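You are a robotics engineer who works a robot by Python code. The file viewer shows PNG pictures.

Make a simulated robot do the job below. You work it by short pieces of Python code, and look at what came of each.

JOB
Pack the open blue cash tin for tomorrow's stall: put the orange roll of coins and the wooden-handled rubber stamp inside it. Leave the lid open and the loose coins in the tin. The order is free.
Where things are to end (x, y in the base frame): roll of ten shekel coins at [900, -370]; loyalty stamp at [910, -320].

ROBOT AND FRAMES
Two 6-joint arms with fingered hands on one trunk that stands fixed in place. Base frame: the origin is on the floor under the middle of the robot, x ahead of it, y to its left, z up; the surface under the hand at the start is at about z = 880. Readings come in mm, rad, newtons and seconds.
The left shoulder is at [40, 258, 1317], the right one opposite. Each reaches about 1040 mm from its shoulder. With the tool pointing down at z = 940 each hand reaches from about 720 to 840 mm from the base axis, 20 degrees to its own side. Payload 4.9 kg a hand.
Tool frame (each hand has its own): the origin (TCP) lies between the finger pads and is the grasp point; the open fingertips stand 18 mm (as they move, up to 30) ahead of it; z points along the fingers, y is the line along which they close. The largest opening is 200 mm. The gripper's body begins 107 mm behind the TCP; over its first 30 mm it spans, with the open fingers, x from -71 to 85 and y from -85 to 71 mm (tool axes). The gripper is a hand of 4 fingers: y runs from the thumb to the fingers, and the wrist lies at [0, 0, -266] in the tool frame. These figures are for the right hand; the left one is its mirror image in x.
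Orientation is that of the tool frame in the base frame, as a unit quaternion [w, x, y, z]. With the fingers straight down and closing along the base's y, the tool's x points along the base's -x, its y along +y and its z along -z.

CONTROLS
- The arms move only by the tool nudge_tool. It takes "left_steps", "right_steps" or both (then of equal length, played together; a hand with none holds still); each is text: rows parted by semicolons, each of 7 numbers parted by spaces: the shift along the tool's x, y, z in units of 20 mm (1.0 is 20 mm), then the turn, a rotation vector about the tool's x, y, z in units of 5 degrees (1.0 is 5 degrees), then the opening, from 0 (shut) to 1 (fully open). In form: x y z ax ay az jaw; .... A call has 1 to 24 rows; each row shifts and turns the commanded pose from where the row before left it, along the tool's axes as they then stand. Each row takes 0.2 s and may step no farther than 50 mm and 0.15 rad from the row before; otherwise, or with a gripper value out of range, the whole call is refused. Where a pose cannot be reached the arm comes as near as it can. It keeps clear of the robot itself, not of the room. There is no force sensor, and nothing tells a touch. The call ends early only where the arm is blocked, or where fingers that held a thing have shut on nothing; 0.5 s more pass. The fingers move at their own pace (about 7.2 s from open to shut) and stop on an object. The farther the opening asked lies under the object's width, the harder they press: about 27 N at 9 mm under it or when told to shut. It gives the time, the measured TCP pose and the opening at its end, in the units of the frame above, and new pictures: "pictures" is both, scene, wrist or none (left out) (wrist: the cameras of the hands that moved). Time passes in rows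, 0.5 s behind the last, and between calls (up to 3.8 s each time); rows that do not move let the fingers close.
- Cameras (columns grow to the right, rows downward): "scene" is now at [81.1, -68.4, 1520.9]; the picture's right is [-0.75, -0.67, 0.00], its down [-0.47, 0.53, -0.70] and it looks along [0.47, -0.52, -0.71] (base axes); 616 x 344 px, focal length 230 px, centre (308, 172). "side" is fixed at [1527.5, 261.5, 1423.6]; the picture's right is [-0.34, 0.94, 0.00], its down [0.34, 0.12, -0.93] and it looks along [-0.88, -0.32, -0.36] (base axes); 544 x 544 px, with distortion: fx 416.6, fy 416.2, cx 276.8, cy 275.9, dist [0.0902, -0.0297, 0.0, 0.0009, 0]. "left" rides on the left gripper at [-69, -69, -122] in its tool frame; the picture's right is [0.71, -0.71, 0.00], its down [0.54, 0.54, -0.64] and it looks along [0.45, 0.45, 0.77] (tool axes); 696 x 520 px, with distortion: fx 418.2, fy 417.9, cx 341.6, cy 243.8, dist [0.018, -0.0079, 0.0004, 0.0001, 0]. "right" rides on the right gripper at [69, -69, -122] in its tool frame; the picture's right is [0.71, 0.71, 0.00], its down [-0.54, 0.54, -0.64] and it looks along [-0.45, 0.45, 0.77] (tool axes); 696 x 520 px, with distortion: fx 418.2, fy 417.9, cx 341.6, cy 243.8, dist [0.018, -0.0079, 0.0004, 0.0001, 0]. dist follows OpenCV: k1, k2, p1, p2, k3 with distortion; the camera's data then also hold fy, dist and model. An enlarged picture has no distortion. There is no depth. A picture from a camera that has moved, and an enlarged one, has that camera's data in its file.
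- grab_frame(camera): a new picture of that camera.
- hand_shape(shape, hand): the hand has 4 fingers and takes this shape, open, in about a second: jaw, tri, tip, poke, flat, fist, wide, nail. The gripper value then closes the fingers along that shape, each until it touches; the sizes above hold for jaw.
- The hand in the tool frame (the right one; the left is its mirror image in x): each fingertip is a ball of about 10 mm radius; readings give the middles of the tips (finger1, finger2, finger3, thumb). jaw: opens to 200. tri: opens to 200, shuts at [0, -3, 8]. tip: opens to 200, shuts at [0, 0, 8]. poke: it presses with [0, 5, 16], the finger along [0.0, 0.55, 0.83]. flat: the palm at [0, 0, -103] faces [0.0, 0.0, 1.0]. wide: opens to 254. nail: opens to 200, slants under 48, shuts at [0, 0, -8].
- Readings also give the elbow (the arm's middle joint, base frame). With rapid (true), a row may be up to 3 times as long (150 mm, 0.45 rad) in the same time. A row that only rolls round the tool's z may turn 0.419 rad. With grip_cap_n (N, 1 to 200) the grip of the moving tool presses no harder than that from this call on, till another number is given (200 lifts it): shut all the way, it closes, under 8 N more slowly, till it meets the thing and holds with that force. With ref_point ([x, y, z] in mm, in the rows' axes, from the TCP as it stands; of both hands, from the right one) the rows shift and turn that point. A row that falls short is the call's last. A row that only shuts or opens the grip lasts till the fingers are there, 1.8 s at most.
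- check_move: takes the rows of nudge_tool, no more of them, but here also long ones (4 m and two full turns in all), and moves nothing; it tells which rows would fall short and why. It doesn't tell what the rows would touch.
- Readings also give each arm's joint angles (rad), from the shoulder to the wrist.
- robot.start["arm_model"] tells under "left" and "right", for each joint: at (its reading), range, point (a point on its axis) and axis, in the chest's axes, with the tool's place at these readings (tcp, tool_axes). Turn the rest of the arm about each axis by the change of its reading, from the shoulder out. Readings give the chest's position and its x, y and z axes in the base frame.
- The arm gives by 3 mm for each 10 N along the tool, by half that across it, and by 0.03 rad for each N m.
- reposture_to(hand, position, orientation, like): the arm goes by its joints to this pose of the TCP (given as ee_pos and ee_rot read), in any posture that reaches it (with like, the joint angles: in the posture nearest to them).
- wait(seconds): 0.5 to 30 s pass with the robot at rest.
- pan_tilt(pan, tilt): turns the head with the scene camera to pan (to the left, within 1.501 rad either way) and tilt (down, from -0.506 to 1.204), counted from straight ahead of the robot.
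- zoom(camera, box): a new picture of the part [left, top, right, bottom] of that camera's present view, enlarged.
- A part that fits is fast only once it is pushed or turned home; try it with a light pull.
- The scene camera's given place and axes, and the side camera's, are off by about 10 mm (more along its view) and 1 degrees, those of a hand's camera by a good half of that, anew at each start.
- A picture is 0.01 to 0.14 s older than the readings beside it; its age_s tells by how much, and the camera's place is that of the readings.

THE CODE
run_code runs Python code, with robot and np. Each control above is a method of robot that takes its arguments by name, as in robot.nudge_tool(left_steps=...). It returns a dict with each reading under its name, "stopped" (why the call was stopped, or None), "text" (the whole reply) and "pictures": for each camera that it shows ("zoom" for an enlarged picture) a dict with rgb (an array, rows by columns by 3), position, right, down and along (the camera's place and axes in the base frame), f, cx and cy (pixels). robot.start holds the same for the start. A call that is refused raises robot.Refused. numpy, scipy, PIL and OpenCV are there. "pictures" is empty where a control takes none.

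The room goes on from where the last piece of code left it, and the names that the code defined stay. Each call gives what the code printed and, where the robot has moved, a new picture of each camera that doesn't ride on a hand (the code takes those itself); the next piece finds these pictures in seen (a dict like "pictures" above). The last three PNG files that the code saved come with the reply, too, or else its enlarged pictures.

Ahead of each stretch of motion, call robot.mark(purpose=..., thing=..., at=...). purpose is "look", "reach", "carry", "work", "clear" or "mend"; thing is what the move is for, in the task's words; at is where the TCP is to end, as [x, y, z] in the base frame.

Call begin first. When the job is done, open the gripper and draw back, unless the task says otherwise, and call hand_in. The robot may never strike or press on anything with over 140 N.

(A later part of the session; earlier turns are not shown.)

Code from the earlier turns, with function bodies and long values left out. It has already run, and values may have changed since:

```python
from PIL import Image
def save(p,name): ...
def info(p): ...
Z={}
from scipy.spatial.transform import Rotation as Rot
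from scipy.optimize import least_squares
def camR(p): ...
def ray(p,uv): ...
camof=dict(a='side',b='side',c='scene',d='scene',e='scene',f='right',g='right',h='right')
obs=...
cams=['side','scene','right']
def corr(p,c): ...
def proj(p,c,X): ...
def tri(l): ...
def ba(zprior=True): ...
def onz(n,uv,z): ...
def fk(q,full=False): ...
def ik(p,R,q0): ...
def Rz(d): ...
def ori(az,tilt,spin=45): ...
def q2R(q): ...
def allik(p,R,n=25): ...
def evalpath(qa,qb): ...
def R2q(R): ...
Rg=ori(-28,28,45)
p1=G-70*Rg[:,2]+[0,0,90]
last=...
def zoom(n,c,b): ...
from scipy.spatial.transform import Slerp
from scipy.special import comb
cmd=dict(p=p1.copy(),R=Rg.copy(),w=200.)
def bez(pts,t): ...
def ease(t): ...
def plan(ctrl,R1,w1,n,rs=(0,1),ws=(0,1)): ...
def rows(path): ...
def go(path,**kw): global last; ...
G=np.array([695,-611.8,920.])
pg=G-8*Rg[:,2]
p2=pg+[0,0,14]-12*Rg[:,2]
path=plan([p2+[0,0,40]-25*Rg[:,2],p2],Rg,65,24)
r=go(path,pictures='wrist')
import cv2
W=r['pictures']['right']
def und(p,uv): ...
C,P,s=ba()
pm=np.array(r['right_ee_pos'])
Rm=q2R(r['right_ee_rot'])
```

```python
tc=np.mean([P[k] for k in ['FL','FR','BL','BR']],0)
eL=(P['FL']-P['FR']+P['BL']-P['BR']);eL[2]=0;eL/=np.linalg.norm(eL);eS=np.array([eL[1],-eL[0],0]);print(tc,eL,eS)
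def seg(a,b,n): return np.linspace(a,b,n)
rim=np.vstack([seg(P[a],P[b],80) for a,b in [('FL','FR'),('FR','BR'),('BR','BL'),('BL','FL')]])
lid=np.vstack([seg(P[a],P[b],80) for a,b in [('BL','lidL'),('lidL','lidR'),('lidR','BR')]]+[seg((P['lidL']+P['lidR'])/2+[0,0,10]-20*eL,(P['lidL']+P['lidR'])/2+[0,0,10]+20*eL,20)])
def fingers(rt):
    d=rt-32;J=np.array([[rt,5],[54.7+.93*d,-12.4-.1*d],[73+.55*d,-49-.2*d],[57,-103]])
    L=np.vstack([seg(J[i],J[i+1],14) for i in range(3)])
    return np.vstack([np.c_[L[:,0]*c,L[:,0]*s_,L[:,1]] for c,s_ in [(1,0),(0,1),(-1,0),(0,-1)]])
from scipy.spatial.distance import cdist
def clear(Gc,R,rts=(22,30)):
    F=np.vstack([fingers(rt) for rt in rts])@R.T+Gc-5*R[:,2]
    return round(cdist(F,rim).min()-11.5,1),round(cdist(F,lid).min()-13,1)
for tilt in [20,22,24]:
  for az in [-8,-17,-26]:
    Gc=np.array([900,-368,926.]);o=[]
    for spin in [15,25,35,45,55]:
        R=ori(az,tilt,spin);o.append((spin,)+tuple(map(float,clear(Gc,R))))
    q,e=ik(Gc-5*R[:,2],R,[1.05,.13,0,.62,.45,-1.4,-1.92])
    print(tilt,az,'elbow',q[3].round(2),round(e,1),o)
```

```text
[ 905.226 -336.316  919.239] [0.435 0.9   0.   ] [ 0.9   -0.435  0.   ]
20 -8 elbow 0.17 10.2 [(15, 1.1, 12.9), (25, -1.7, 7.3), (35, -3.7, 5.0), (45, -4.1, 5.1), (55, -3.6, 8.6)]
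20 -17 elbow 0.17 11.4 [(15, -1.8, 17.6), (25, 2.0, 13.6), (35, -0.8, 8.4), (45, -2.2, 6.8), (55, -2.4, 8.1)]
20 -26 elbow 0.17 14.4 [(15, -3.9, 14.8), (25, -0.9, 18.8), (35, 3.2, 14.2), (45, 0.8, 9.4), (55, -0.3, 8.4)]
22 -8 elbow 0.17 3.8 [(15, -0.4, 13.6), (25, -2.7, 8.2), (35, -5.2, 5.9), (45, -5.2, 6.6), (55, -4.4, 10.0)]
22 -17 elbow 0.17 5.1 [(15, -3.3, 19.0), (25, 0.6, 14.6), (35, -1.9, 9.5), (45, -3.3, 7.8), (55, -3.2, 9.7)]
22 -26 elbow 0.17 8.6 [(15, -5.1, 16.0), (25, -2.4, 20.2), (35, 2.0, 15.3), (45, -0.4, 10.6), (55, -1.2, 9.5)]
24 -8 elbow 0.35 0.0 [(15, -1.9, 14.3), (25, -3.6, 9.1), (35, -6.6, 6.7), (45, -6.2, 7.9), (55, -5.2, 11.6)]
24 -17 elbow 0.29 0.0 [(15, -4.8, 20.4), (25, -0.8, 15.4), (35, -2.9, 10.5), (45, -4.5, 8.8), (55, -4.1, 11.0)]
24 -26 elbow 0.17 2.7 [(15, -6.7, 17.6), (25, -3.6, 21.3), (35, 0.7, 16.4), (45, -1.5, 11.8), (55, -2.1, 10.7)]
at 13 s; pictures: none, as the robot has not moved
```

```python
def mintilt(Gc,az,el=.27):
    for tilt in np.arange(20,45,.5):
        R=ori(az,tilt,45);q,e=ik(Gc-5*R[:,2],R,[1.05,.13,0,.62,.45,-1.4,-1.92])
        if e<.1 and q[3]>=el: return tilt
for xy in [(900,-370),(903,-367),(906,-365)]:
  print(xy)
  for az in [-10,-20,-26,-32,-38,-44,-50]:
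    tilt=mintilt(np.array([*xy,929.]),az);o=[]
    if tilt is None: continue
    for spin in range(20,75,3):
        R=ori(az,tilt,spin);hi=22*max(abs(R[2,0]),abs(R[2,1]))
        Gc=np.array([*xy,939.5-4.5-hi]);o.append(tuple(map(float,clear(Gc,R,(22,27))))+(spin,round(float(Gc[2]),1)))
    print('  ',az,tilt,sorted(o)[::-1][:3])
print('stamp')
for az in [0,-10,-20,-26]:
    Gc=np.array([910,-320,943.]);tilt=mintilt(Gc,az)
    print(az,tilt,[(sp,)+tuple(map(float,clear(Gc,ori(az,tilt,sp),(26,34)))) for sp in [15,25,35,45,55]])
```

```text
(900, -370)
   -10 23.5 [(1.3, 13.4, 20, 926.8), (-0.3, 11.9, 23, 926.9), (-1.7, 10.6, 26, 927.1)]
   -20 24.5 [(2.7, 16.2, 29, 927.0), (1.3, 14.8, 32, 927.3), (1.2, 17.7, 26, 926.8)]
   -26 25.5 [(2.9, 17.8, 35, 927.2), (1.9, 16.4, 38, 927.5), (1.3, 19.1, 32, 927.0)]
   -32 27.0 [(3.0, 19.6, 41, 927.5), (2.6, 18.3, 44, 927.8), (1.4, 17.0, 47, 927.7)]
   -38 29.0 [(2.8, 20.2, 50, 926.8), (2.7, 21.5, 47, 927.2), (1.4, 18.9, 53, 926.5)]
   -44 32.5 [(2.3, 22.9, 56, 925.2), (0.7, 23.9, 53, 925.6), (0.7, 21.8, 59, 924.9)]
   -50 38.5 [(-3.8, 27.0, 59, 923.3), (-4.3, 27.5, 56, 923.6), (-5.7, 28.0, 53, 924.1)]
(903, -367)
   -10 24.5 [(2.7, 12.6, 20, 926.4), (2.4, 11.3, 23, 926.6), (1.0, 10.4, 26, 926.8)]
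   -20 25.0 [(4.5, 14.2, 32, 927.1), (3.1, 15.4, 29, 926.9), (3.1, 13.2, 35, 927.4)]
   -26 26.0 [(5.1, 15.9, 38, 927.4), (3.9, 15.0, 41, 927.7), (3.3, 17.1, 35, 927.1)]
   -32 27.5 [(5.3, 18.0, 44, 927.7), (4.5, 17.0, 47, 927.6), (3.4, 19.1, 41, 927.3)]
   -38 30.0 [(4.5, 19.4, 53, 926.2), (4.2, 20.4, 50, 926.6), (3.2, 18.6, 56, 925.9)]
   -44 34.0 [(1.8, 23.7, 56, 924.8), (0.3, 24.7, 53, 925.2), (-0.4, 22.8, 59, 924.5)]
   -50 40.5 [(-4.4, 31.1, 20, 921.6), (-5.3, 30.9, 23, 921.8), (-5.3, 29.1, 56, 923.2)]
(906, -365)
   -10 25.0 [(4.7, 10.6, 23, 926.4), (3.3, 11.6, 20, 926.3), (3.3, 9.9, 26, 926.6)]
   -20 26.0 [(5.3, 13.0, 35, 927.1), (5.0, 13.7, 32, 926.8), (4.0, 12.6, 38, 927.4)]
   -26 27.0 [(6.2, 15.0, 41, 927.5), (5.3, 15.6, 38, 927.1), (5.0, 14.6, 44, 927.8)]
   -32 28.5 [(6.9, 17.1, 47, 927.3), (5.6, 17.8, 44, 927.4), (5.4, 16.5, 50, 927.0)]
   -38 31.0 [(6.0, 19.6, 53, 926.0), (4.4, 20.4, 50, 926.3), (3.6, 19.1, 56, 925.6)]
   -44 35.0 [(1.8, 23.9, 56, 924.5), (0.5, 24.8, 53, 924.9), (-0.6, 23.2, 59, 924.2)]
   -50 42.5 [(-2.6, 31.9, 20, 921.0), (-3.4, 31.6, 23, 921.3), (-4.3, 31.5, 26, 921.6)]
stamp
0 24.5 [(15, 5.5, 32.6), (25, 9.1, 34.4), (35, 10.4, 27.5), (45, 7.2, 22.4), (55, 4.8, 19.7)]
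-10 24.5 [(15, 3.9, 31.6), (25, 6.6, 31.5), (35, 10.7, 33.4), (45, 8.2, 29.4), (55, 5.3, 24.7)]
-20 25.5 [(15, 2.3, 28.3), (25, 4.3, 31.8), (35, 7.5, 30.5), (45, 9.3, 32.5), (55, 5.7, 32.1)]
-26 27.0 [(15, 0.8, 28.1), (25, 2.6, 31.9), (35, 5.5, 30.5), (45, 9.6, 30.7), (55, 5.6, 33.7)]
at 13 s; pictures: none, as the robot has not moved
```

```python
known=[('m',uv,pm+Rm@np.array(t)) for uv,t in zip([(499,220),(458,455),(187,452),(139,181)],r['right_fingertips'])]
def ba():
    names=list(obs)
    x0=np.concatenate([np.zeros(18)]+[tri(obs[k]) for k in names])
    def res(x):
        C={c:x[6*i:6*i+6] for i,c in enumerate(cams)};P=dict(zip(names,x[18:].reshape(-1,3)));r=[]
        for k in names:
            for n,uv in obs[k]:
                r+=list((proj(Z[n],C[camof[n]],P[k])-uv)/(Z[n]['f']*(0.003 if camof[n]=='right' else .001)))
        for n,uv,X in known: r+=list((proj(Z[n],C[camof[n]],X)-uv)/(Z[n]['f']*0.004))
        for c in cams:
            s=.55 if c=='right' else 1
            r+=list(C[c][:3]/(np.array([7,7,12])*s))+list(C[c][3:]/(0.011*s))
        r+=[(P['FLb'][2]-880)/5,(P['FRb'][2]-P['FLb'][2])/.5]
        r+=[(P[k][2]-P['FL'][2])/.5 for k in ['FR','BL','BR']]
        return np.array(r)
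    s=least_squares(res,x0,x_scale='jac');x=s.x
    return {c:x[6*i:6*i+6] for i,c in enumerate(cams)},dict(zip(names,x[18:].reshape(-1,3))),s
C,P,s=ba();print(C,s.cost)
for k in P: print(k,P[k].round(1))
print([(proj(Z[n],C['right'],X)-uv).round() for n,uv,X in known],onz('m',(303,286),P['roll'][2]))
print(robot.grab_frame(camera='right')['text'])
```

```text
{'side': array([ 2.779,  6.577, 14.581, -0.01 ,  0.001, -0.007]), 'scene': array([  8.144,   4.665, -12.955,  -0.005,   0.008,   0.008]), 'right': array([-5.327, -3.389,  0.719, -0.007,  0.011, -0.011])} 14.883857745564294
FL [ 893.2 -248.3  920.5]
FR [ 828.3 -383.1  920.5]
BL [ 983.1 -291.3  920.5]
BR [ 918.5 -426.6  920.5]
FLb [ 893.3 -248.7  880.1]
FRb [ 828.3 -383.   880.2]
lidL [1008.2 -303.6 1018.8]
lidR [ 944.1 -438.6 1018.2]
roll [ 698.  -613.5  936.4]
knob [ 675.9 -235.7  940.5]
paper [ 787.4 -159.   924.3]
BRb [ 916.6 -427.5  881. ]
[array([-5., -3.]), array([ 3., -0.]), array([ 0., -1.]), array([-1.,  2.])] [ 698.111 -613.796  936.395]
taken
at 13 s; pictures: none, as the robot has not moved
```

```python
G=np.array([698,-613.7,924.2]);Rg=ori(-28,27,45);pg=G-5*Rg[:,2]
robot.mark(purpose='reach',thing='orange roll of coins',at=[float(v) for v in pg.round(1)])
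pgc=pg-[.4,.3,.3]
path=plan([pgc+[0,0,14],pgc],Rg,38,6)+[(pgc,Rg,0)]
r=go(path,pictures='wrist',grip_cap_n=12)
zoom('l','side',[30,235,140,345]);zoom('n','right',[240,90,480,300])
```

```text
stopped None t 16.3 cmd [ 695.6 -612.9  928.4] meas [695.7, -613.4, 928.7] roterr [ 0.14 -0.14 -0.05]
width 20.4 [[26.6, 0.5, 6.8], [-1.4, 19.1, 8.2], [-12.9, -0.6, 6.2], [0.2, -18.0, 8.4]] [0.489, 0.651, 0.0, 1.351, 0.969, -1.723, -1.491] [207.1, -483.4, 1071.4]
at 16 s; pictures: scene, side, w.png, l.png, n.png
```

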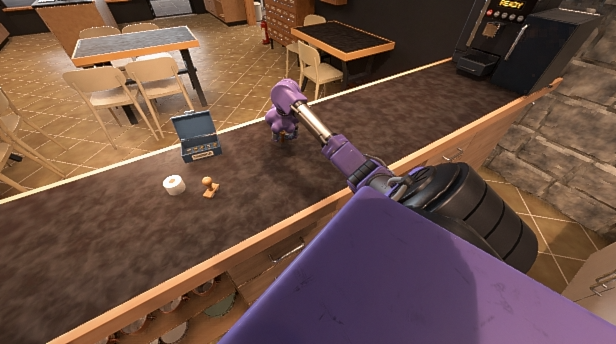

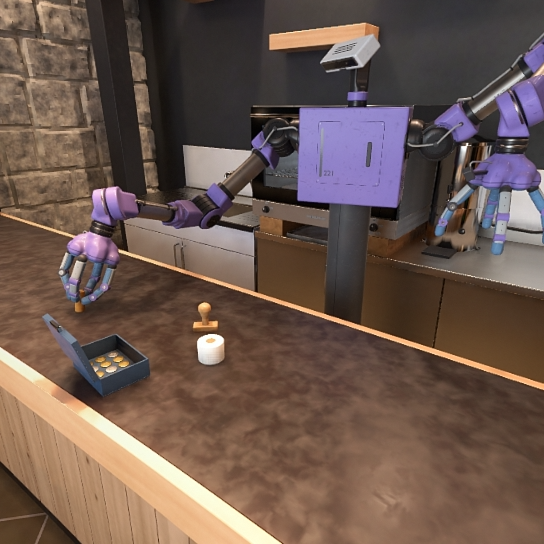

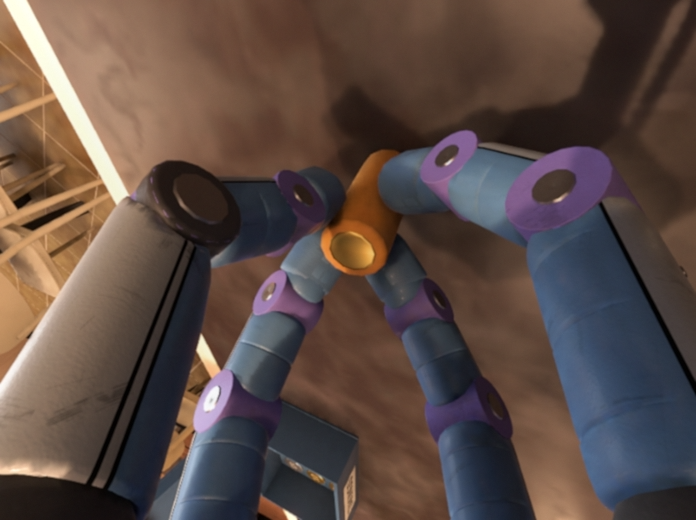

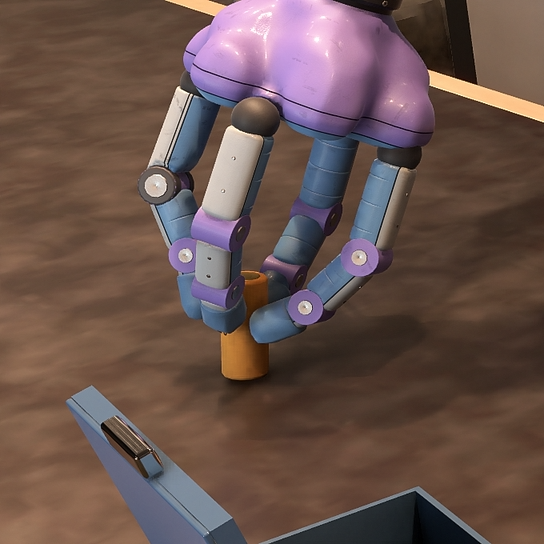

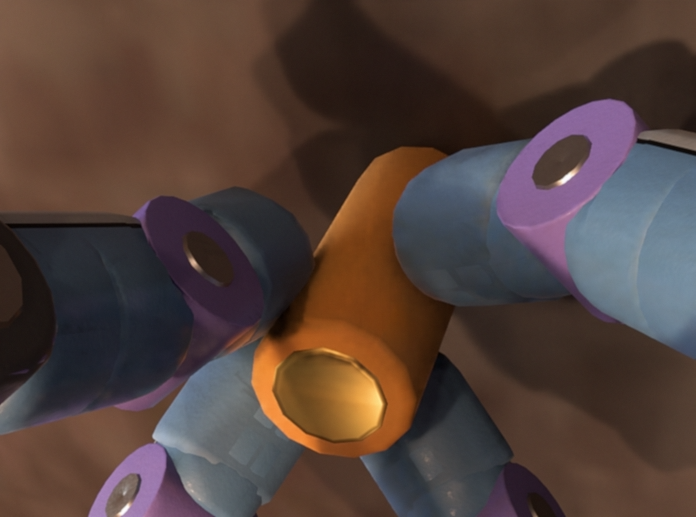

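```python
def tri2(l,x0):
    s2=least_squares(lambda X:np.concatenate([proj(Z[n],C[camof[n]],X)-uv for n,uv in l]),x0);return s2.x,s2.fun.round(1)
top,e=tri2([('n',(331,395)),('l',(252,276))],G);print(top,e)
bot,e=tri2([('n',(408,200)),('l',(245,371))],G);print(bot,e)
ax=(top-bot)/np.linalg.norm(top-bot);print(ax,np.linalg.norm(top-bot),np.degrees(np.arccos(ax[2])))
def overlay(n,curves,sc=2,out=None):
    im=cv2.resize(Z[n]['rgb'].copy(),None,fx=sc,fy=sc,interpolation=cv2.INTER_CUBIC)
    for c in curves: cv2.polylines(im,[np.int32((proj(Z[n],C[camof[n]],np.array(c))+.5)*sc)],False,(0,255,0),1,cv2.LINE_AA)
    Image.fromarray(im).save(out or n+'o.png')
def circ(c,a,r):
    u=np.cross(a,[1,0,0]);u/=np.linalg.norm(u);v=np.cross(a,u);t=np.linspace(0,2*np.pi,40)[:,None];return c+r*(np.cos(t)*u+np.sin(t)*v)
zoom('o','scene',[255,108,315,150])
for n in 'nlo': overlay(n,[circ(top,ax,11.7),circ(bot,ax,11.7),circ(np.array([698,-613.7,880]),np.array([0,0,1.]),11.7)])
```

```text
[ 690.195 -612.534  936.975] [ 1.5  0.8 -6.1  0.2]
[ 700.498 -617.028  881.555] [ 0.9  0.4 -2.8  0. ]
[-0.182  0.079  0.98 ] 56.54873297741118 11.465327114708405
at 16 s; pictures: no.png, lo.png, oo.png
```

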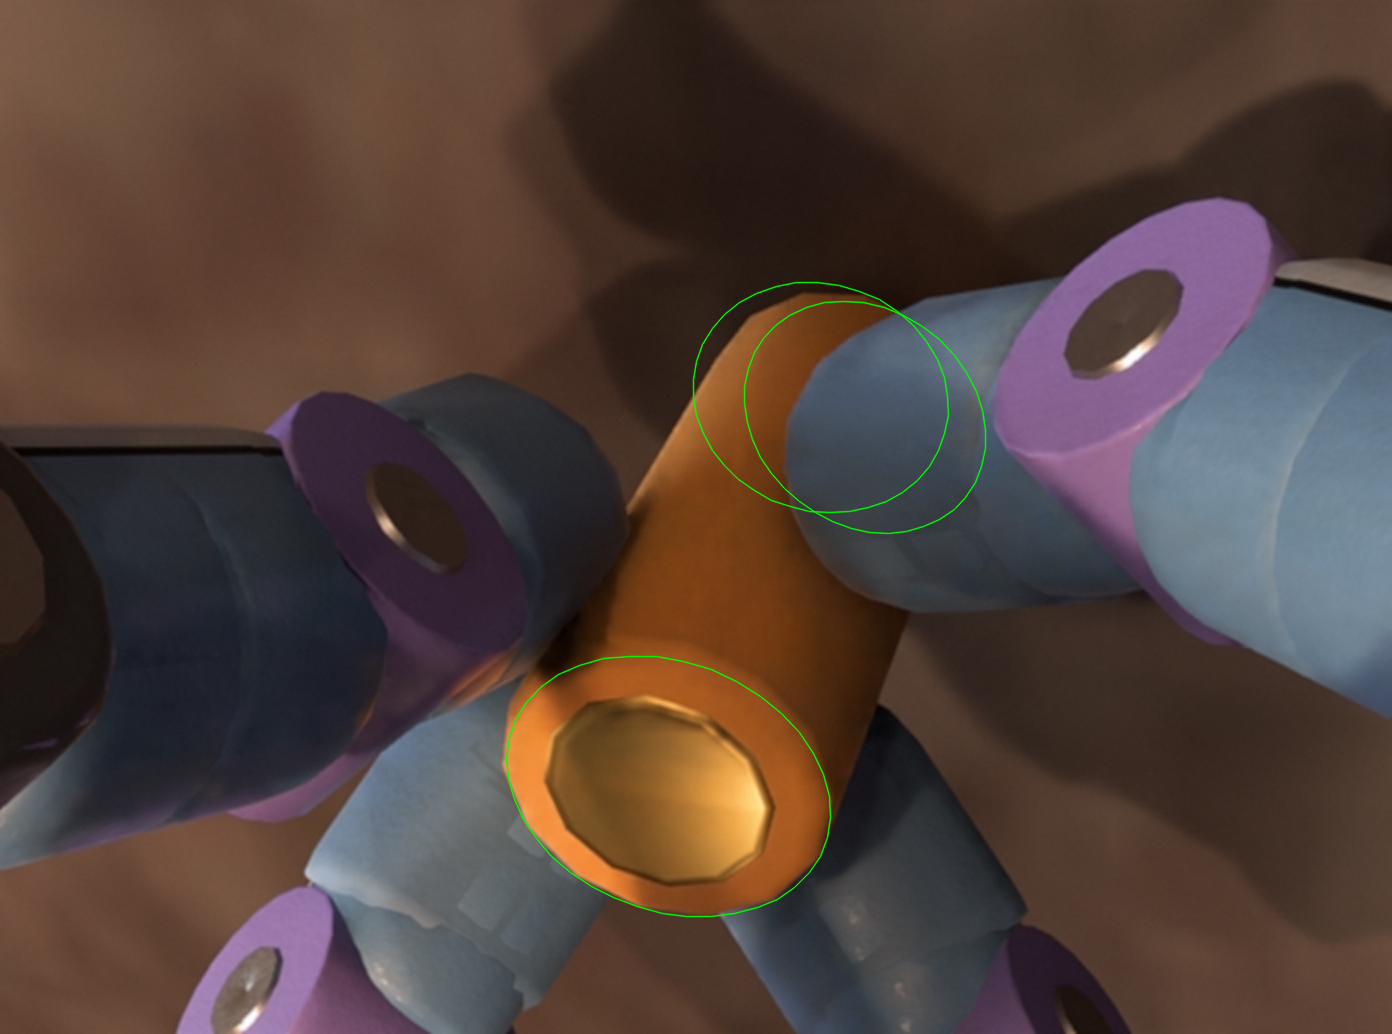

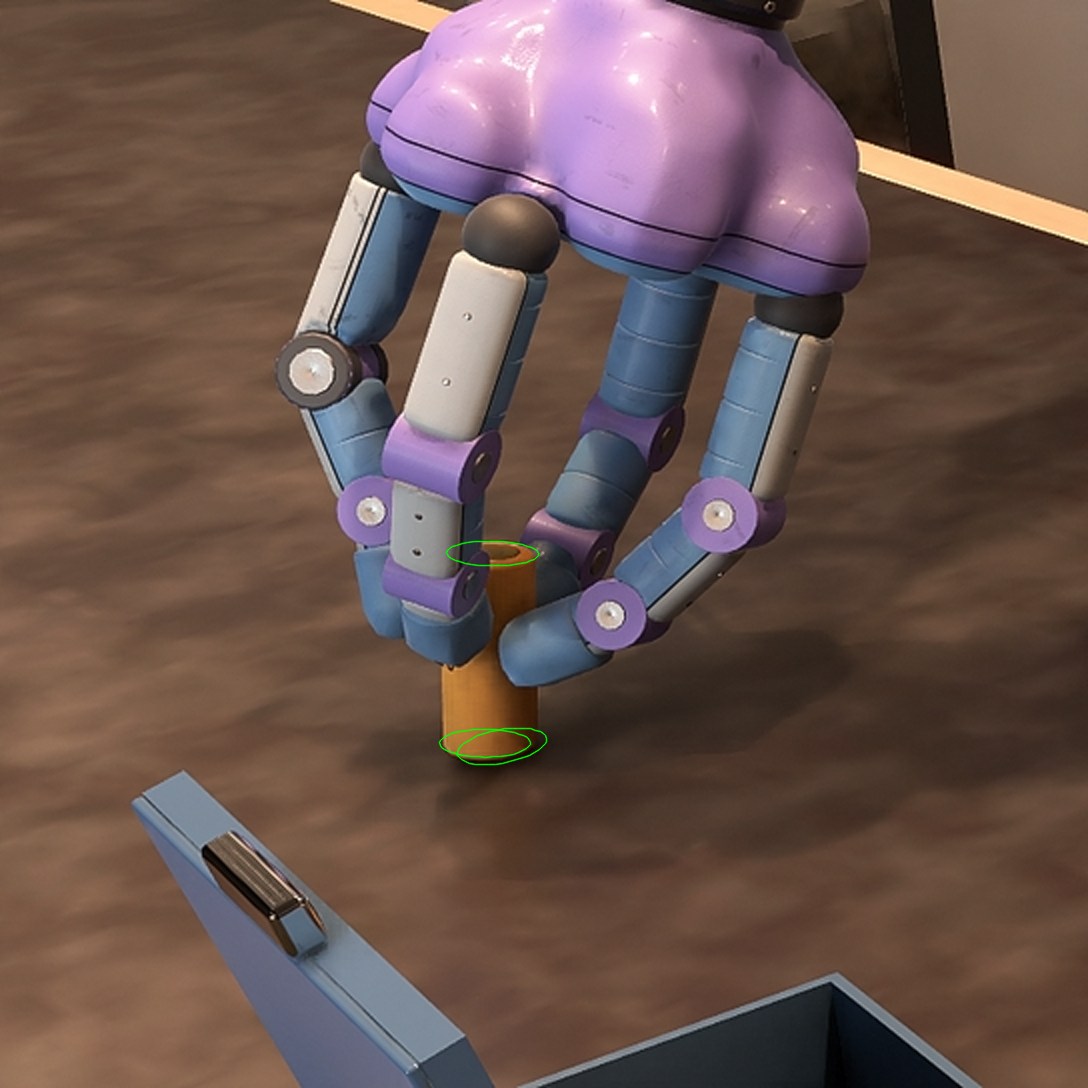

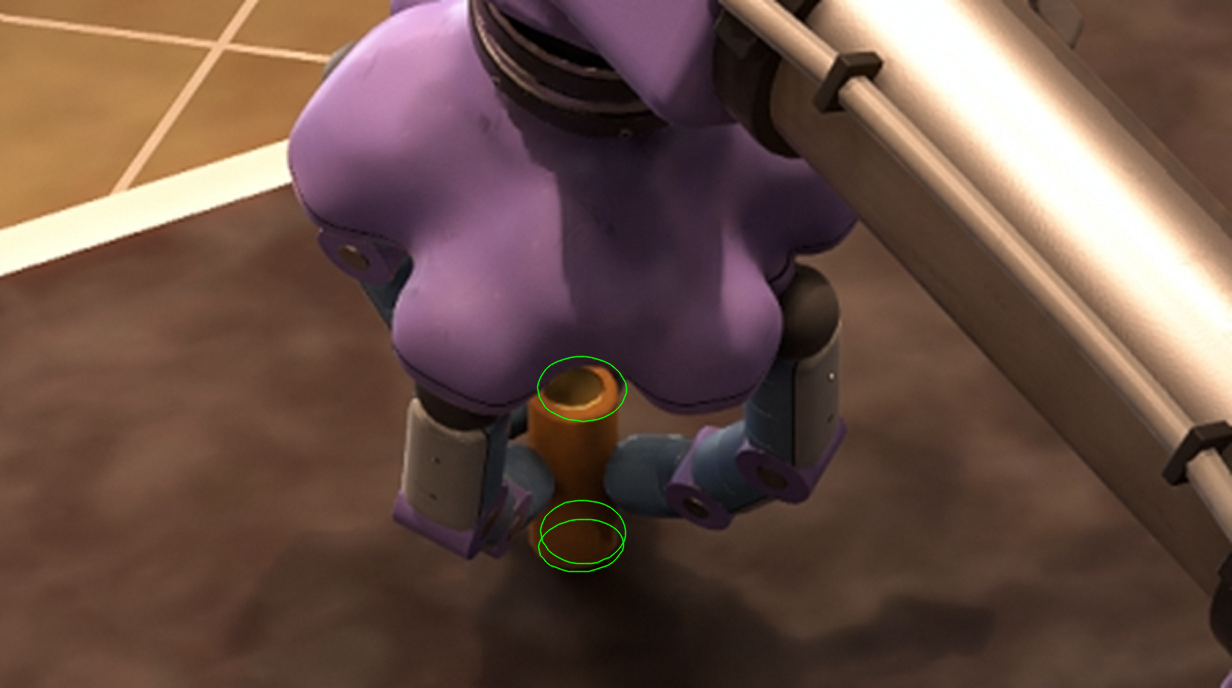

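```python
rim=np.vstack([seg(P[a],P[b],80) for a,b in [('FL','FR'),('FR','BR'),('BR','BL'),('BL','FL')]])
lid=np.vstack([seg(P[a],P[b],80) for a,b in [('BL','lidL'),('lidL','lidR'),('lidR','BR')]]+[seg((P['lidL']+P['lidR'])/2+[0,0,10]-20*eL,(P['lidL']+P['lidR'])/2+[0,0,10]+20*eL,20)])
pm=np.array(last['right_ee_pos']);Rm=q2R(last['right_ee_rot'])
topT=Rm.T@(top-pm);botT=Rm.T@(bot-pm);print(topT,botT)
Rp=ori(-22,24.5,33);pp=np.array([904,-368,885.5])-Rp@botT;print(pp,clear(pp+5*Rp[:,2],Rp,(22,27)))
ph=pp+[-2,0,48]
path=plan([cmd['p']+[0,0,130],ph+[-25,0,75],ph],Rp,0,18,rs=(.1,.9))
print([(round(float((p+R@botT)[2])),)+tuple(map(float,clear(p+5*R[:,2],R,(22,)))) for p,R,w in path])
ck=robot.check_move(right_steps=rows(path))['text'];print(ck)
if 'every row is in reach' in ck:
    robot.mark(purpose='carry',thing='orange roll of coins',at=[float(v) for v in pp.round(1)])
    r=go(path,pictures='wrist')
    zoom('l','side',[35,270,165,400]);zoom('n','right',[240,90,480,300])
```

```text
[ 1.923 -0.618 -9.77 ] [12.2   10.646 44.684]
[ 899.488 -368.64   932.809] (np.float64(3.6), np.float64(15.7))
[(891, 220.4, 233.1), (904, 220.3, 232.3), (918, 217.6, 228.6), (934, 211.1, 220.6), (948, 199.9, 207.8), (961, 184.2, 190.9), (972, 165.2, 170.1), (980, 144.8, 145.4), (984, 125.2, 119.0), (985, 108.3, 94.8), (983, 93.8, 75.8), (979, 84.1, 64.3), (972, 76.0, 55.4), (964, 67.0, 45.2), (955, 60.3, 38.9), (946, 54.5, 34.8), (939, 49.3, 31.9), (934, 44.9, 30.0)]
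every row is in reach
right fingertips at the last pose, as now bent (base frame): [[876.0, -376.0, 964.0], [899.0, -351.0, 970.0], [911.0, -367.0, 980.0], [903.0, -387.0, 978.0]]
stopped stopped in row 12 (right hand): the held thing left the tool; the commanded pose is now the measured one t 19.2 cmd [ 897.5 -368.6  980.8] meas [842.7, -421.8, 1026.8] roterr [-1.55 -0.    1.28]
width 0.2 [[15.7, -0.2, 8.6], [1.6, 11.6, 10.4], [-10.9, 0.9, 11.2], [-0.5, -11.2, 10.1]] [0.99, 0.19, 0.0, 0.974, 0.586, -1.881, -1.33] [363.7, -326.8, 1143.3]
at 19 s; pictures: scene, side, w.png, l.png, n.png
```

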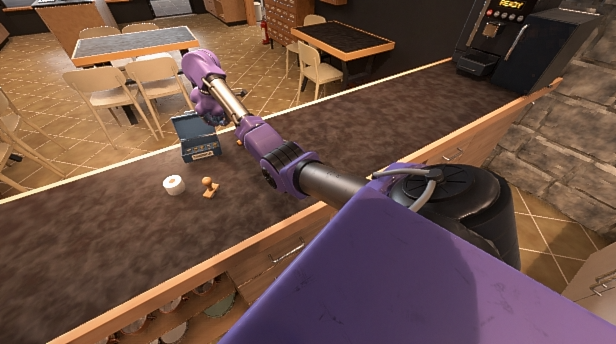

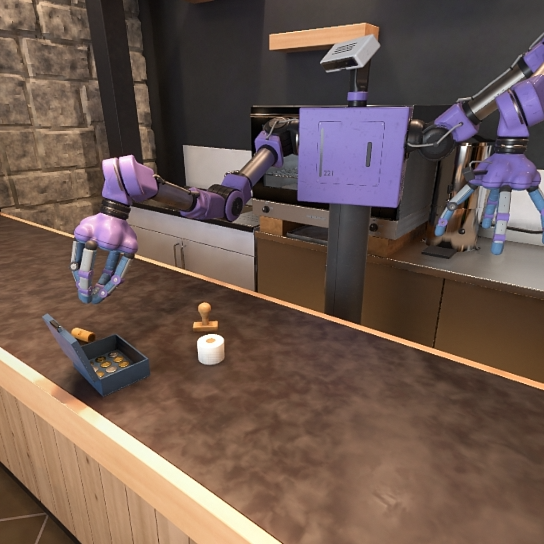

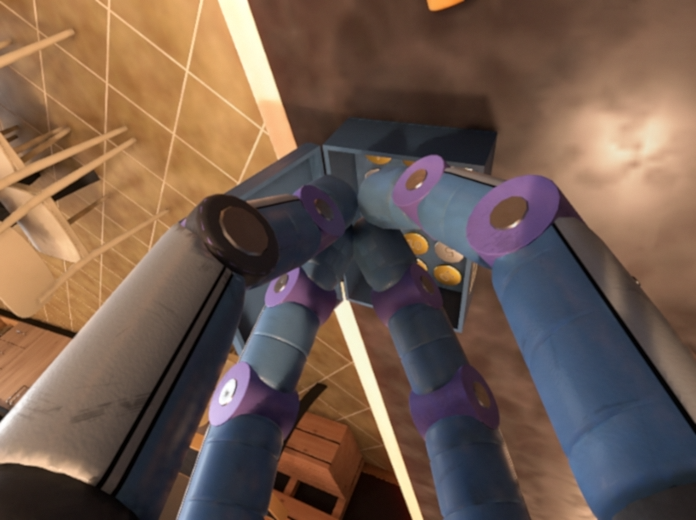

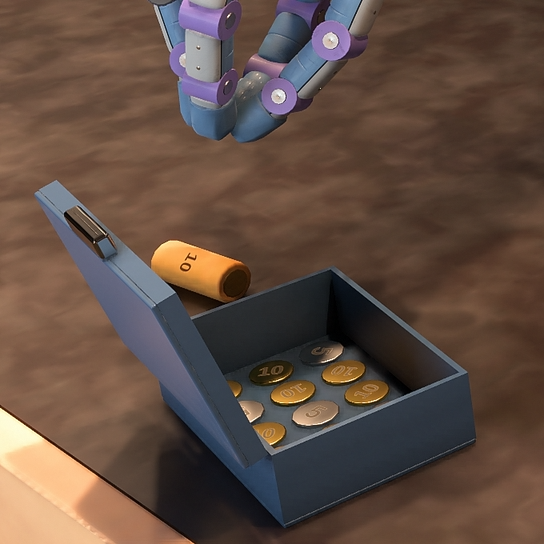

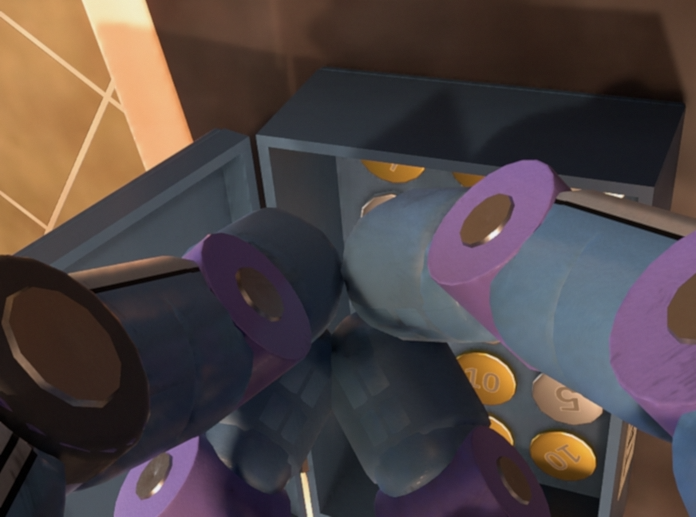

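```python
cmd.update(p=np.array(last['right_ee_pos']),R=q2R(last['right_ee_rot']),w=0.)
print(onz('l',(236,283),891.7),onz('l',(166,260),891.7))
zoom('p','side',[35,270,165,400]);zoom('q','scene',[205,110,305,170])
g=robot.grab_frame(camera='right');save(g['pictures']['right'],'w.png');print(g.keys())
```

```text
[ 823.699 -460.948  891.7  ] [ 816.587 -519.094  891.7  ]
dict_keys(['stopped', 'text', 'taken', 'pictures'])
at 19 s; pictures: p.png, q.png, w.png
```

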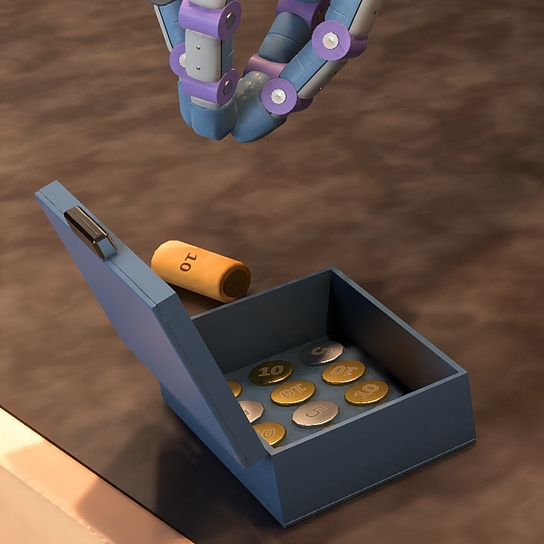

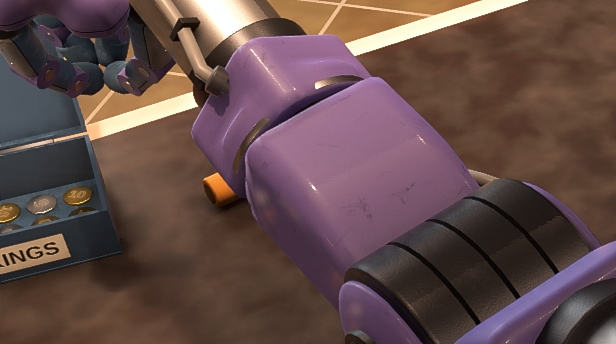

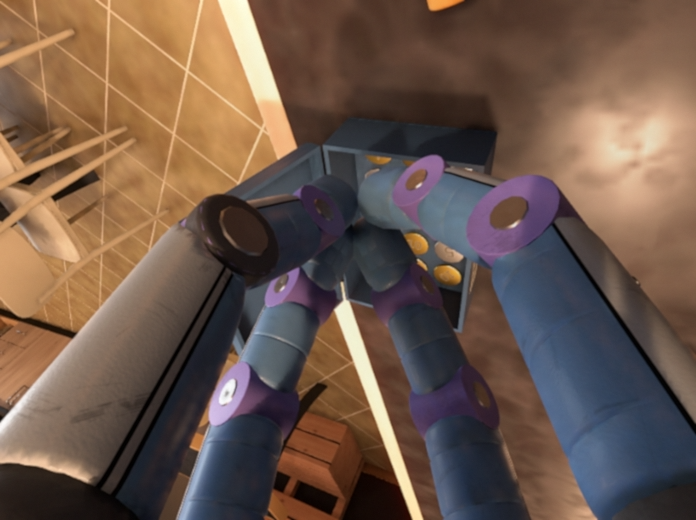

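```python
e1,err=tri2([('p',(236,283)),('q',(211,191))],[823,-461,892]);print(e1,err)
Gr=np.array([820.,-489,893])
for tilt in [10,11,12,13,14]:
    R=ori(-7,tilt,45);q,e=ik(Gr-6*R[:,2],R,last['right_joint angles']);print(tilt,q.round(2),round(e,1))
Rr=ori(-7,13.5,45);ph=Gr-6*Rr[:,2]+[-3,0,38]
path=plan([ph+[0,0,70],ph],Rr,80,15)
print([tuple(map(float,clear(p+5*R[:,2],R,(10+.4*w,)))) for p,R,w in path])
ck=robot.check_move(right_steps=rows(path))['text'];print(ck)
if 'every row is in reach' in ck:
    robot.mark(purpose='mend',thing='orange roll of coins',at=[float(v) for v in (Gr-6*Rr[:,2]).round(1)])
    r=go(path,pictures='wrist',grip_cap_n=200)
    zoom('s','side',[40,270,140,370]);zoom('t','right',[210,50,510,310])
```

```text
[ 823.186 -462.211  891.706] [-1.1 -1.  -0.6  1.9]
10 [ 1.27  0.29  0.    0.17  0.55 -1.5  -2.09] 7.2
11 [ 1.27  0.29  0.    0.17  0.55 -1.49 -2.1 ] 3.8
12 [ 1.27  0.3   0.    0.17  0.55 -1.47 -2.11] 0.5
13 [ 1.16  0.3   0.    0.36  0.62 -1.57 -2.06] 0.0
14 [ 1.11  0.3   0.    0.45  0.65 -1.6  -2.04] 0.0
[(88.7, 70.2), (87.5, 69.1), (86.1, 68.2), (84.8, 67.9), (83.5, 67.9), (82.0, 68.2), (80.2, 68.4), (78.0, 68.2), (75.8, 67.6), (73.7, 66.4), (70.3, 64.6), (64.3, 62.3), (58.2, 59.8), (52.7, 57.2), (48.5, 54.8)]
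every row is in reach
right fingertips at the last pose, as now bent (base frame): [[806.0, -499.0, 925.0], [811.0, -480.0, 925.0], [827.0, -481.0, 928.0], [825.0, -498.0, 929.0]]
stopped None t 22.8 cmd [ 815.6 -488.8  936.8] meas [816.4, -488.0, 935.2] roterr [ 0.04  0.09 -0.03]
width 82.4 [[49.4, 0.2, 7.8], [0.0, 49.4, 8.2], [-50.0, 0.0, 6.9], [-0.3, -50.0, 7.1]] [1.096, 0.311, 0.0, 0.564, 0.71, -1.742, -1.96] [369.8, -372.5, 1182.8]
at 23 s; pictures: scene, side, w.png, s.png, t.png
```

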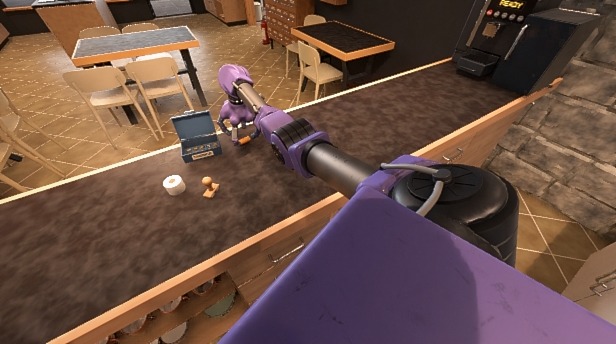

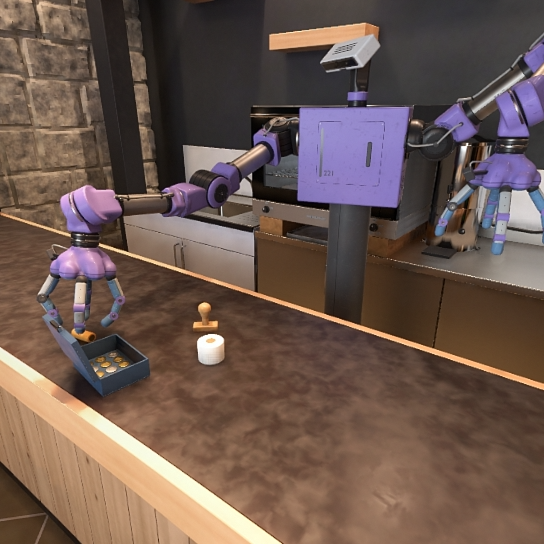

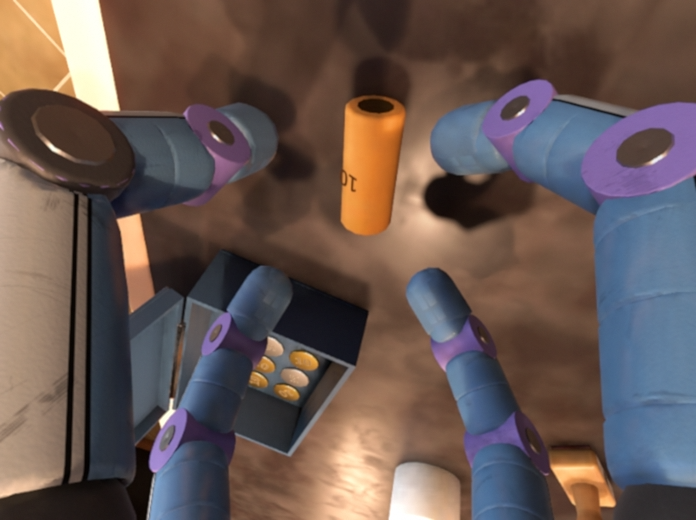

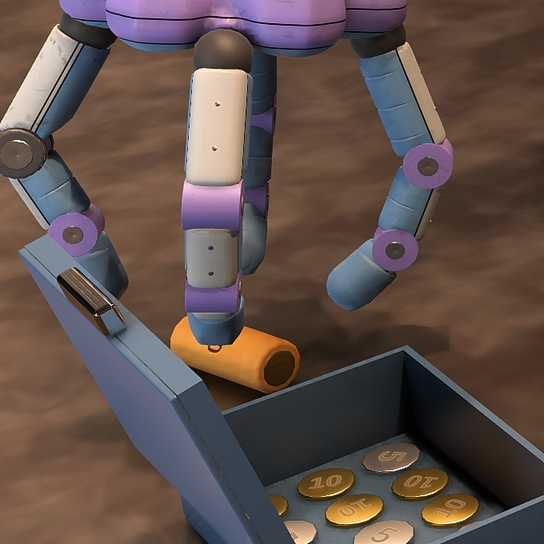

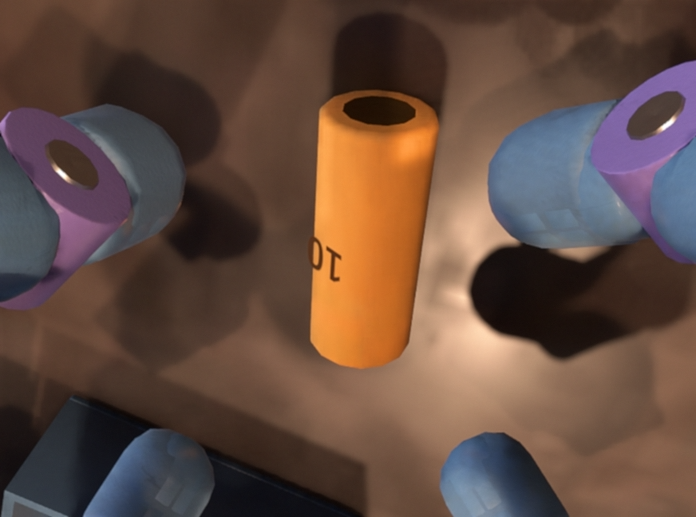

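```python
zoom('u','right',[130,235,430,460]);zoom('v','scene',[215,115,275,155])
pm=np.array(last['right_ee_pos']);Rm=q2R(last['right_ee_rot'])
print([proj(Z['t'],C['right'],pm+Rm@np.array(t)).round() for t in last['right_fingertips']])
print([proj(Z['s'],C['side'],pm+Rm@np.array(t)).round() for t in last['right_fingertips']])
print([proj(Z['v'],C['scene'],pm+Rm@np.array(t)).round() for t in last['right_fingertips']])
print(onz('t',(379,110),891.7),onz('t',(360,338),891.7),onz('s',(279,368),891.7))
print(fk(last['right_joint angles'])[0],pm)
```

```text
[array([544., 188.]), array([482., 476.]), array([163., 479.]), array([118., 183.])]
[array([239., 249.]), array([347., 283.]), array([216., 313.]), array([103., 278.])]
[array([379., 186.]), array([257., 243.]), array([180., 153.]), array([302.,  99.])]
[ 812.582 -521.52   891.7  ] [ 820.529 -465.145  891.7  ] [ 824.172 -461.291  891.7  ]
[ 815.535 -487.578  934.909] [ 816.4 -488.   935.2]
at 23 s; pictures: u.png, v.png
```

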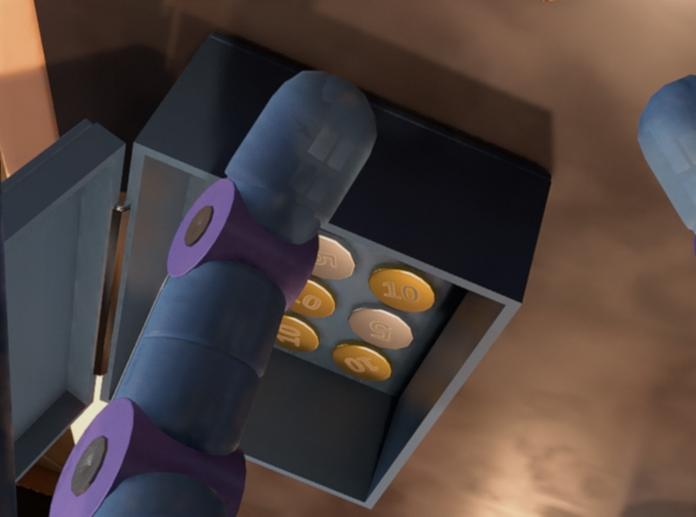

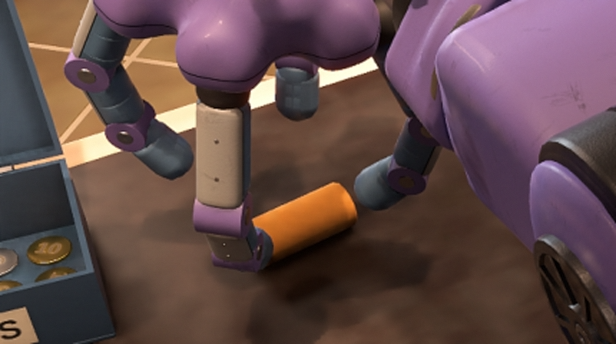

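```python
T=[pm+Rm@np.array(t) for t in last['right_fingertips']]
known+=[('s',(351,286),T[1]),('s',(217,320),T[2]),('s',(243,252),T[0]),('v',(374,190),T[0]),('v',(173,159),T[2]),('v',(297,101),T[3]),('t',(547,186),T[0]),('t',(487,478),T[1]),('t',(167,476),T[2])]
for k,uv in dict(FR=(522,303),FL=(369,508),BR=(133,142),FRb=(551,178),BRb=(213,32)).items(): obs[k].append(('u',uv))
obs['eA']=[('t',(379,110)),('v',(345,203))];obs['eB']=[('s',(279,368)),('q',(211,191)),('t',(360,338))]
def ba():
    names=list(obs)
    x0=np.concatenate([np.zeros(18)]+[tri(obs[k]) for k in names])
    def res(x):
        C={c:x[6*i:6*i+6] for i,c in enumerate(cams)};P=dict(zip(names,x[18:].reshape(-1,3)));r=[]
        for k in names:
            for n,uv in obs[k]:
                r+=list((proj(Z[n],C[camof[n]],P[k])-uv)/(Z[n]['f']*(0.003 if camof[n]=='right' else .0008)))
        for n,uv,X in known: r+=list((proj(Z[n],C[camof[n]],X)-uv)/(Z[n]['f']*(0.004 if camof[n]=='right' else .001)))
        for c in cams:
            s=.55 if c=='right' else 1
            r+=list(C[c][:3]/(np.array([7,7,12])*s))+list(C[c][3:]/(0.011*s))
        r+=[(P['FLb'][2]-880)/5,(P['FRb'][2]-P['FLb'][2])/.5]
        r+=[(P[k][2]-P['FL'][2])/.5 for k in ['FR','BL','BR']]
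        return np.array(r)
    s=least_squares(res,x0,x_scale='jac');x=s.x
    return {c:x[6*i:6*i+6] for i,c in enumerate(cams)},dict(zip(names,x[18:].reshape(-1,3))),s
C,P,s=ba();print(C,s.cost)
for k in P: print(k,P[k].round(1),[(n,(proj(Z[n],C[camof[n]],P[k])-uv).round().tolist()) for n,uv in obs[k]])
print([(proj(Z[n],C[camof[n]],X)-uv).round().tolist() for n,uv,X in known])
d=P['eB']-P['eA'];print((P['eA']+P['eB'])/2,np.linalg.norm(d),np.degrees(np.arctan2(d[1],d[0])))
print('dia',119/Z['t']['f']*((P['eA']-corr(Z['t'],C['right'])[0])@Z['t']['along']))
```

```text
{'side': array([ 1.146,  7.002, 19.895, -0.01 ,  0.   , -0.001]), 'scene': array([  7.36 ,   2.882, -12.787,  -0.005,   0.011,   0.008]), 'right': array([-5.31 , -2.959,  0.38 , -0.006,  0.008, -0.012])} 29.69246332281946
FL [ 892.3 -251.3  921.4] [('a', [-1.0, 0.0]), ('d', [-0.0, 0.0]), ('f', [0.0, 2.0]), ('j', [2.0, -2.0]), ('u', [1.0, 3.0])]
FR [ 827.  -385.8  921.4] [('a', [0.0, 0.0]), ('d', [0.0, 0.0]), ('f', [-0.0, 1.0]), ('j', [1.0, -3.0]), ('u', [-1.0, 2.0])]
BL [ 981.3 -294.3  921.4] [('a', [0.0, 0.0]), ('d', [-0.0, -0.0]), ('f', [1.0, 2.0]), ('j', [3.0, -3.0])]
BR [ 916.9 -429.2  921.4] [('d', [-0.0, 0.0]), ('f', [-1.0, 2.0]), ('j', [3.0, -3.0]), ('u', [-0.0, 0.0])]
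FLb [ 892.2 -251.8  880.9] [('a', [-0.0, -1.0]), ('d', [-0.0, 0.0]), ('f', [-2.0, -1.0])]
FRb [ 827.4 -385.7  881. ] [('d', [-0.0, 0.0]), ('f', [-1.0, 2.0]), ('j', [1.0, -4.0]), ('u', [-0.0, 1.0])]
lidL [1006.2 -306.3 1019.6] [('a', [1.0, 1.0]), ('d', [0.0, -1.0]), ('f', [-1.0, 4.0]), ('j', [3.0, -1.0])]
lidR [ 941.9 -441.  1019.4] [('a', [0.0, -0.0]), ('d', [-0.0, -0.0]), ('f', [-0.0, 1.0]), ('j', [0.0, -3.0])]
roll [ 696.7 -614.7  938.6] [('a', [0.0, -0.0]), ('c', [-1.0, -0.0]), ('h', [-3.0, 7.0]), ('i', [3.0, -11.0]), ('m', [1.0, 1.0])]
knob [ 675.8 -238.3  941. ] [('b', [0.0, -0.0]), ('e', [0.0, 0.0]), ('g', [-2.0, 2.0])]
paper [ 787.3 -162.   924.7] [('b', [1.0, -0.0]), ('e', [-0.0, -0.0]), ('g', [-6.0, 4.0]), ('k', [3.0, -2.0])]
BRb [ 916.  -429.5  881.2] [('j', [2.0, -3.0]), ('f', [-0.0, 1.0]), ('u', [-1.0, 1.0])]
eA [ 813.2 -521.4  891.9] [('t', [-1.0, 1.0]), ('v', [1.0, 0.0])]
eB [ 821.3 -465.7  892.9] [('s', [-1.0, -2.0]), ('q', [1.0, 2.0]), ('t', [-2.0, 1.0])]
[[-3.0, -4.0], [5.0, -1.0], [3.0, -2.0], [2.0, 2.0], [-1.0, 2.0], [1.0, -1.0], [-1.0, 3.0], [-0.0, -1.0], [1.0, -3.0], [-0.0, 1.0], [-1.0, 1.0], [-3.0, -3.0], [-1.0, 2.0]]
[ 817.241 -493.557  892.404] 56.31923336589896 81.66872931949436
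dia 23.73645141318697
at 23 s; pictures: none, as the robot has not moved
```

```python
cmd['p']=np.array(last['right_ee_pos'])
Gr=np.array([817.2,-493.6,896.8]);Rr=ori(-8.3,13,45);pg=Gr-7.5*Rr[:,2]
path=plan([pg+[0,0,15],pg],Rr,62,7)
r=go(path,pictures='wrist');zoom('s2','side',[40,280,140,380])
```

```text
stopped None t 24.5 cmd [ 815.5 -493.4  904.1] meas [814.7, -494.5, 906.7] roterr [-0.15 -0.02  0.12]
width 61.3 [[39.6, -0.4, 7.8], [0.1, 39.7, 8.2], [-39.9, 0.2, 7.9], [0.0, -41.4, 8.1]] [1.127, 0.307, 0.0, 0.436, 0.641, -1.62, -2.011] [376.3, -370.8, 1196.5]
at 25 s; pictures: scene, side, w.png, s2.png
```

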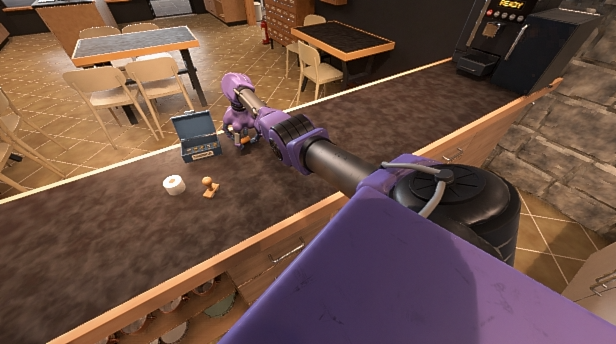

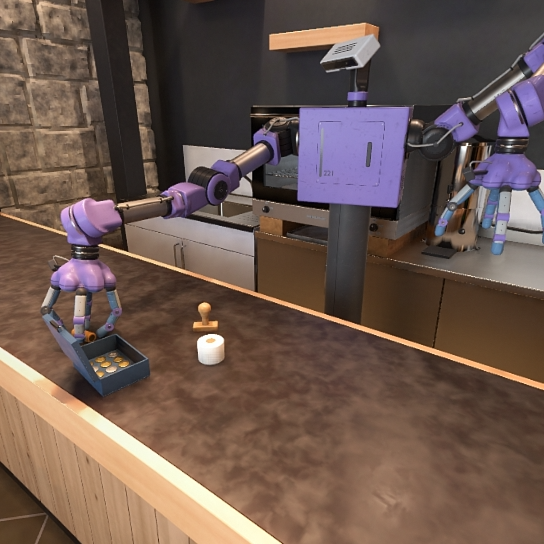

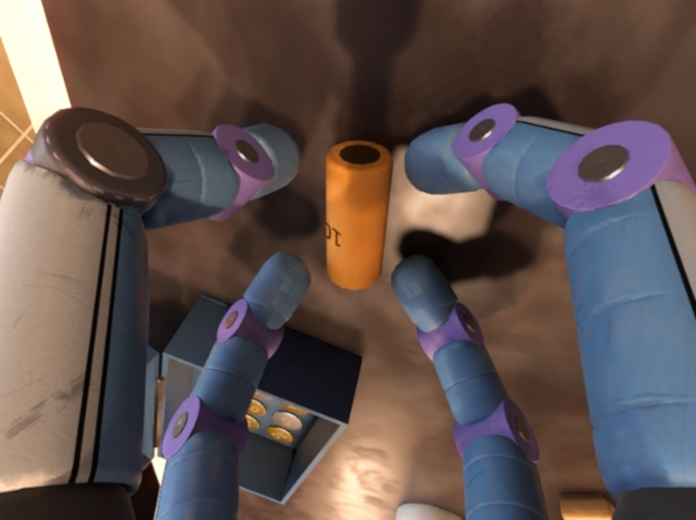

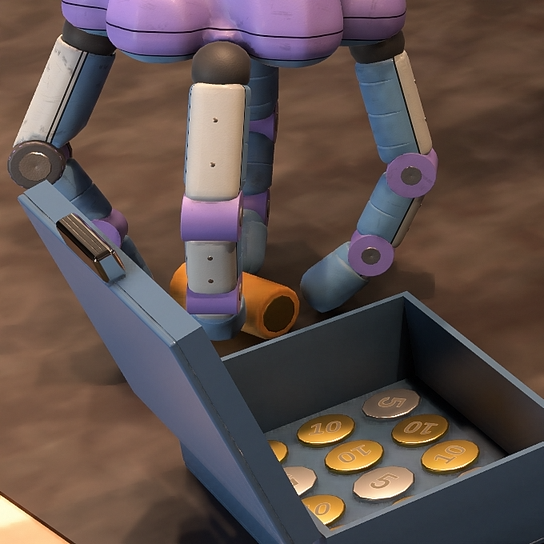

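```python
cmd['p']=np.array(last['right_ee_pos'])
pg=np.array([815.2,-493.8,902.4])
path=plan([pg],Rr,39,5)+[(pg,Rr,33),(pg,Rr,33)]
r=go(path,pictures='wrist');zoom('s2','side',[40,280,140,380]);zoom('t2','right',[230,110,470,320])
```

```text
stopped None t 26.5 cmd [ 815.2 -493.8  902.4] meas [815.3, -493.9, 902.8] roterr [-0.26 -0.05  0.1 ]
width 42.4 [[21.2, 7.0, 3.6], [5.2, 21.2, 2.8], [-18.8, -5.6, 3.1], [0.1, -21.7, 2.7]] [1.131, 0.305, 0.0, 0.421, 0.632, -1.606, -2.018] [377.1, -371.5, 1193.7]
at 27 s; pictures: scene, side, w.png, s2.png, t2.png
```

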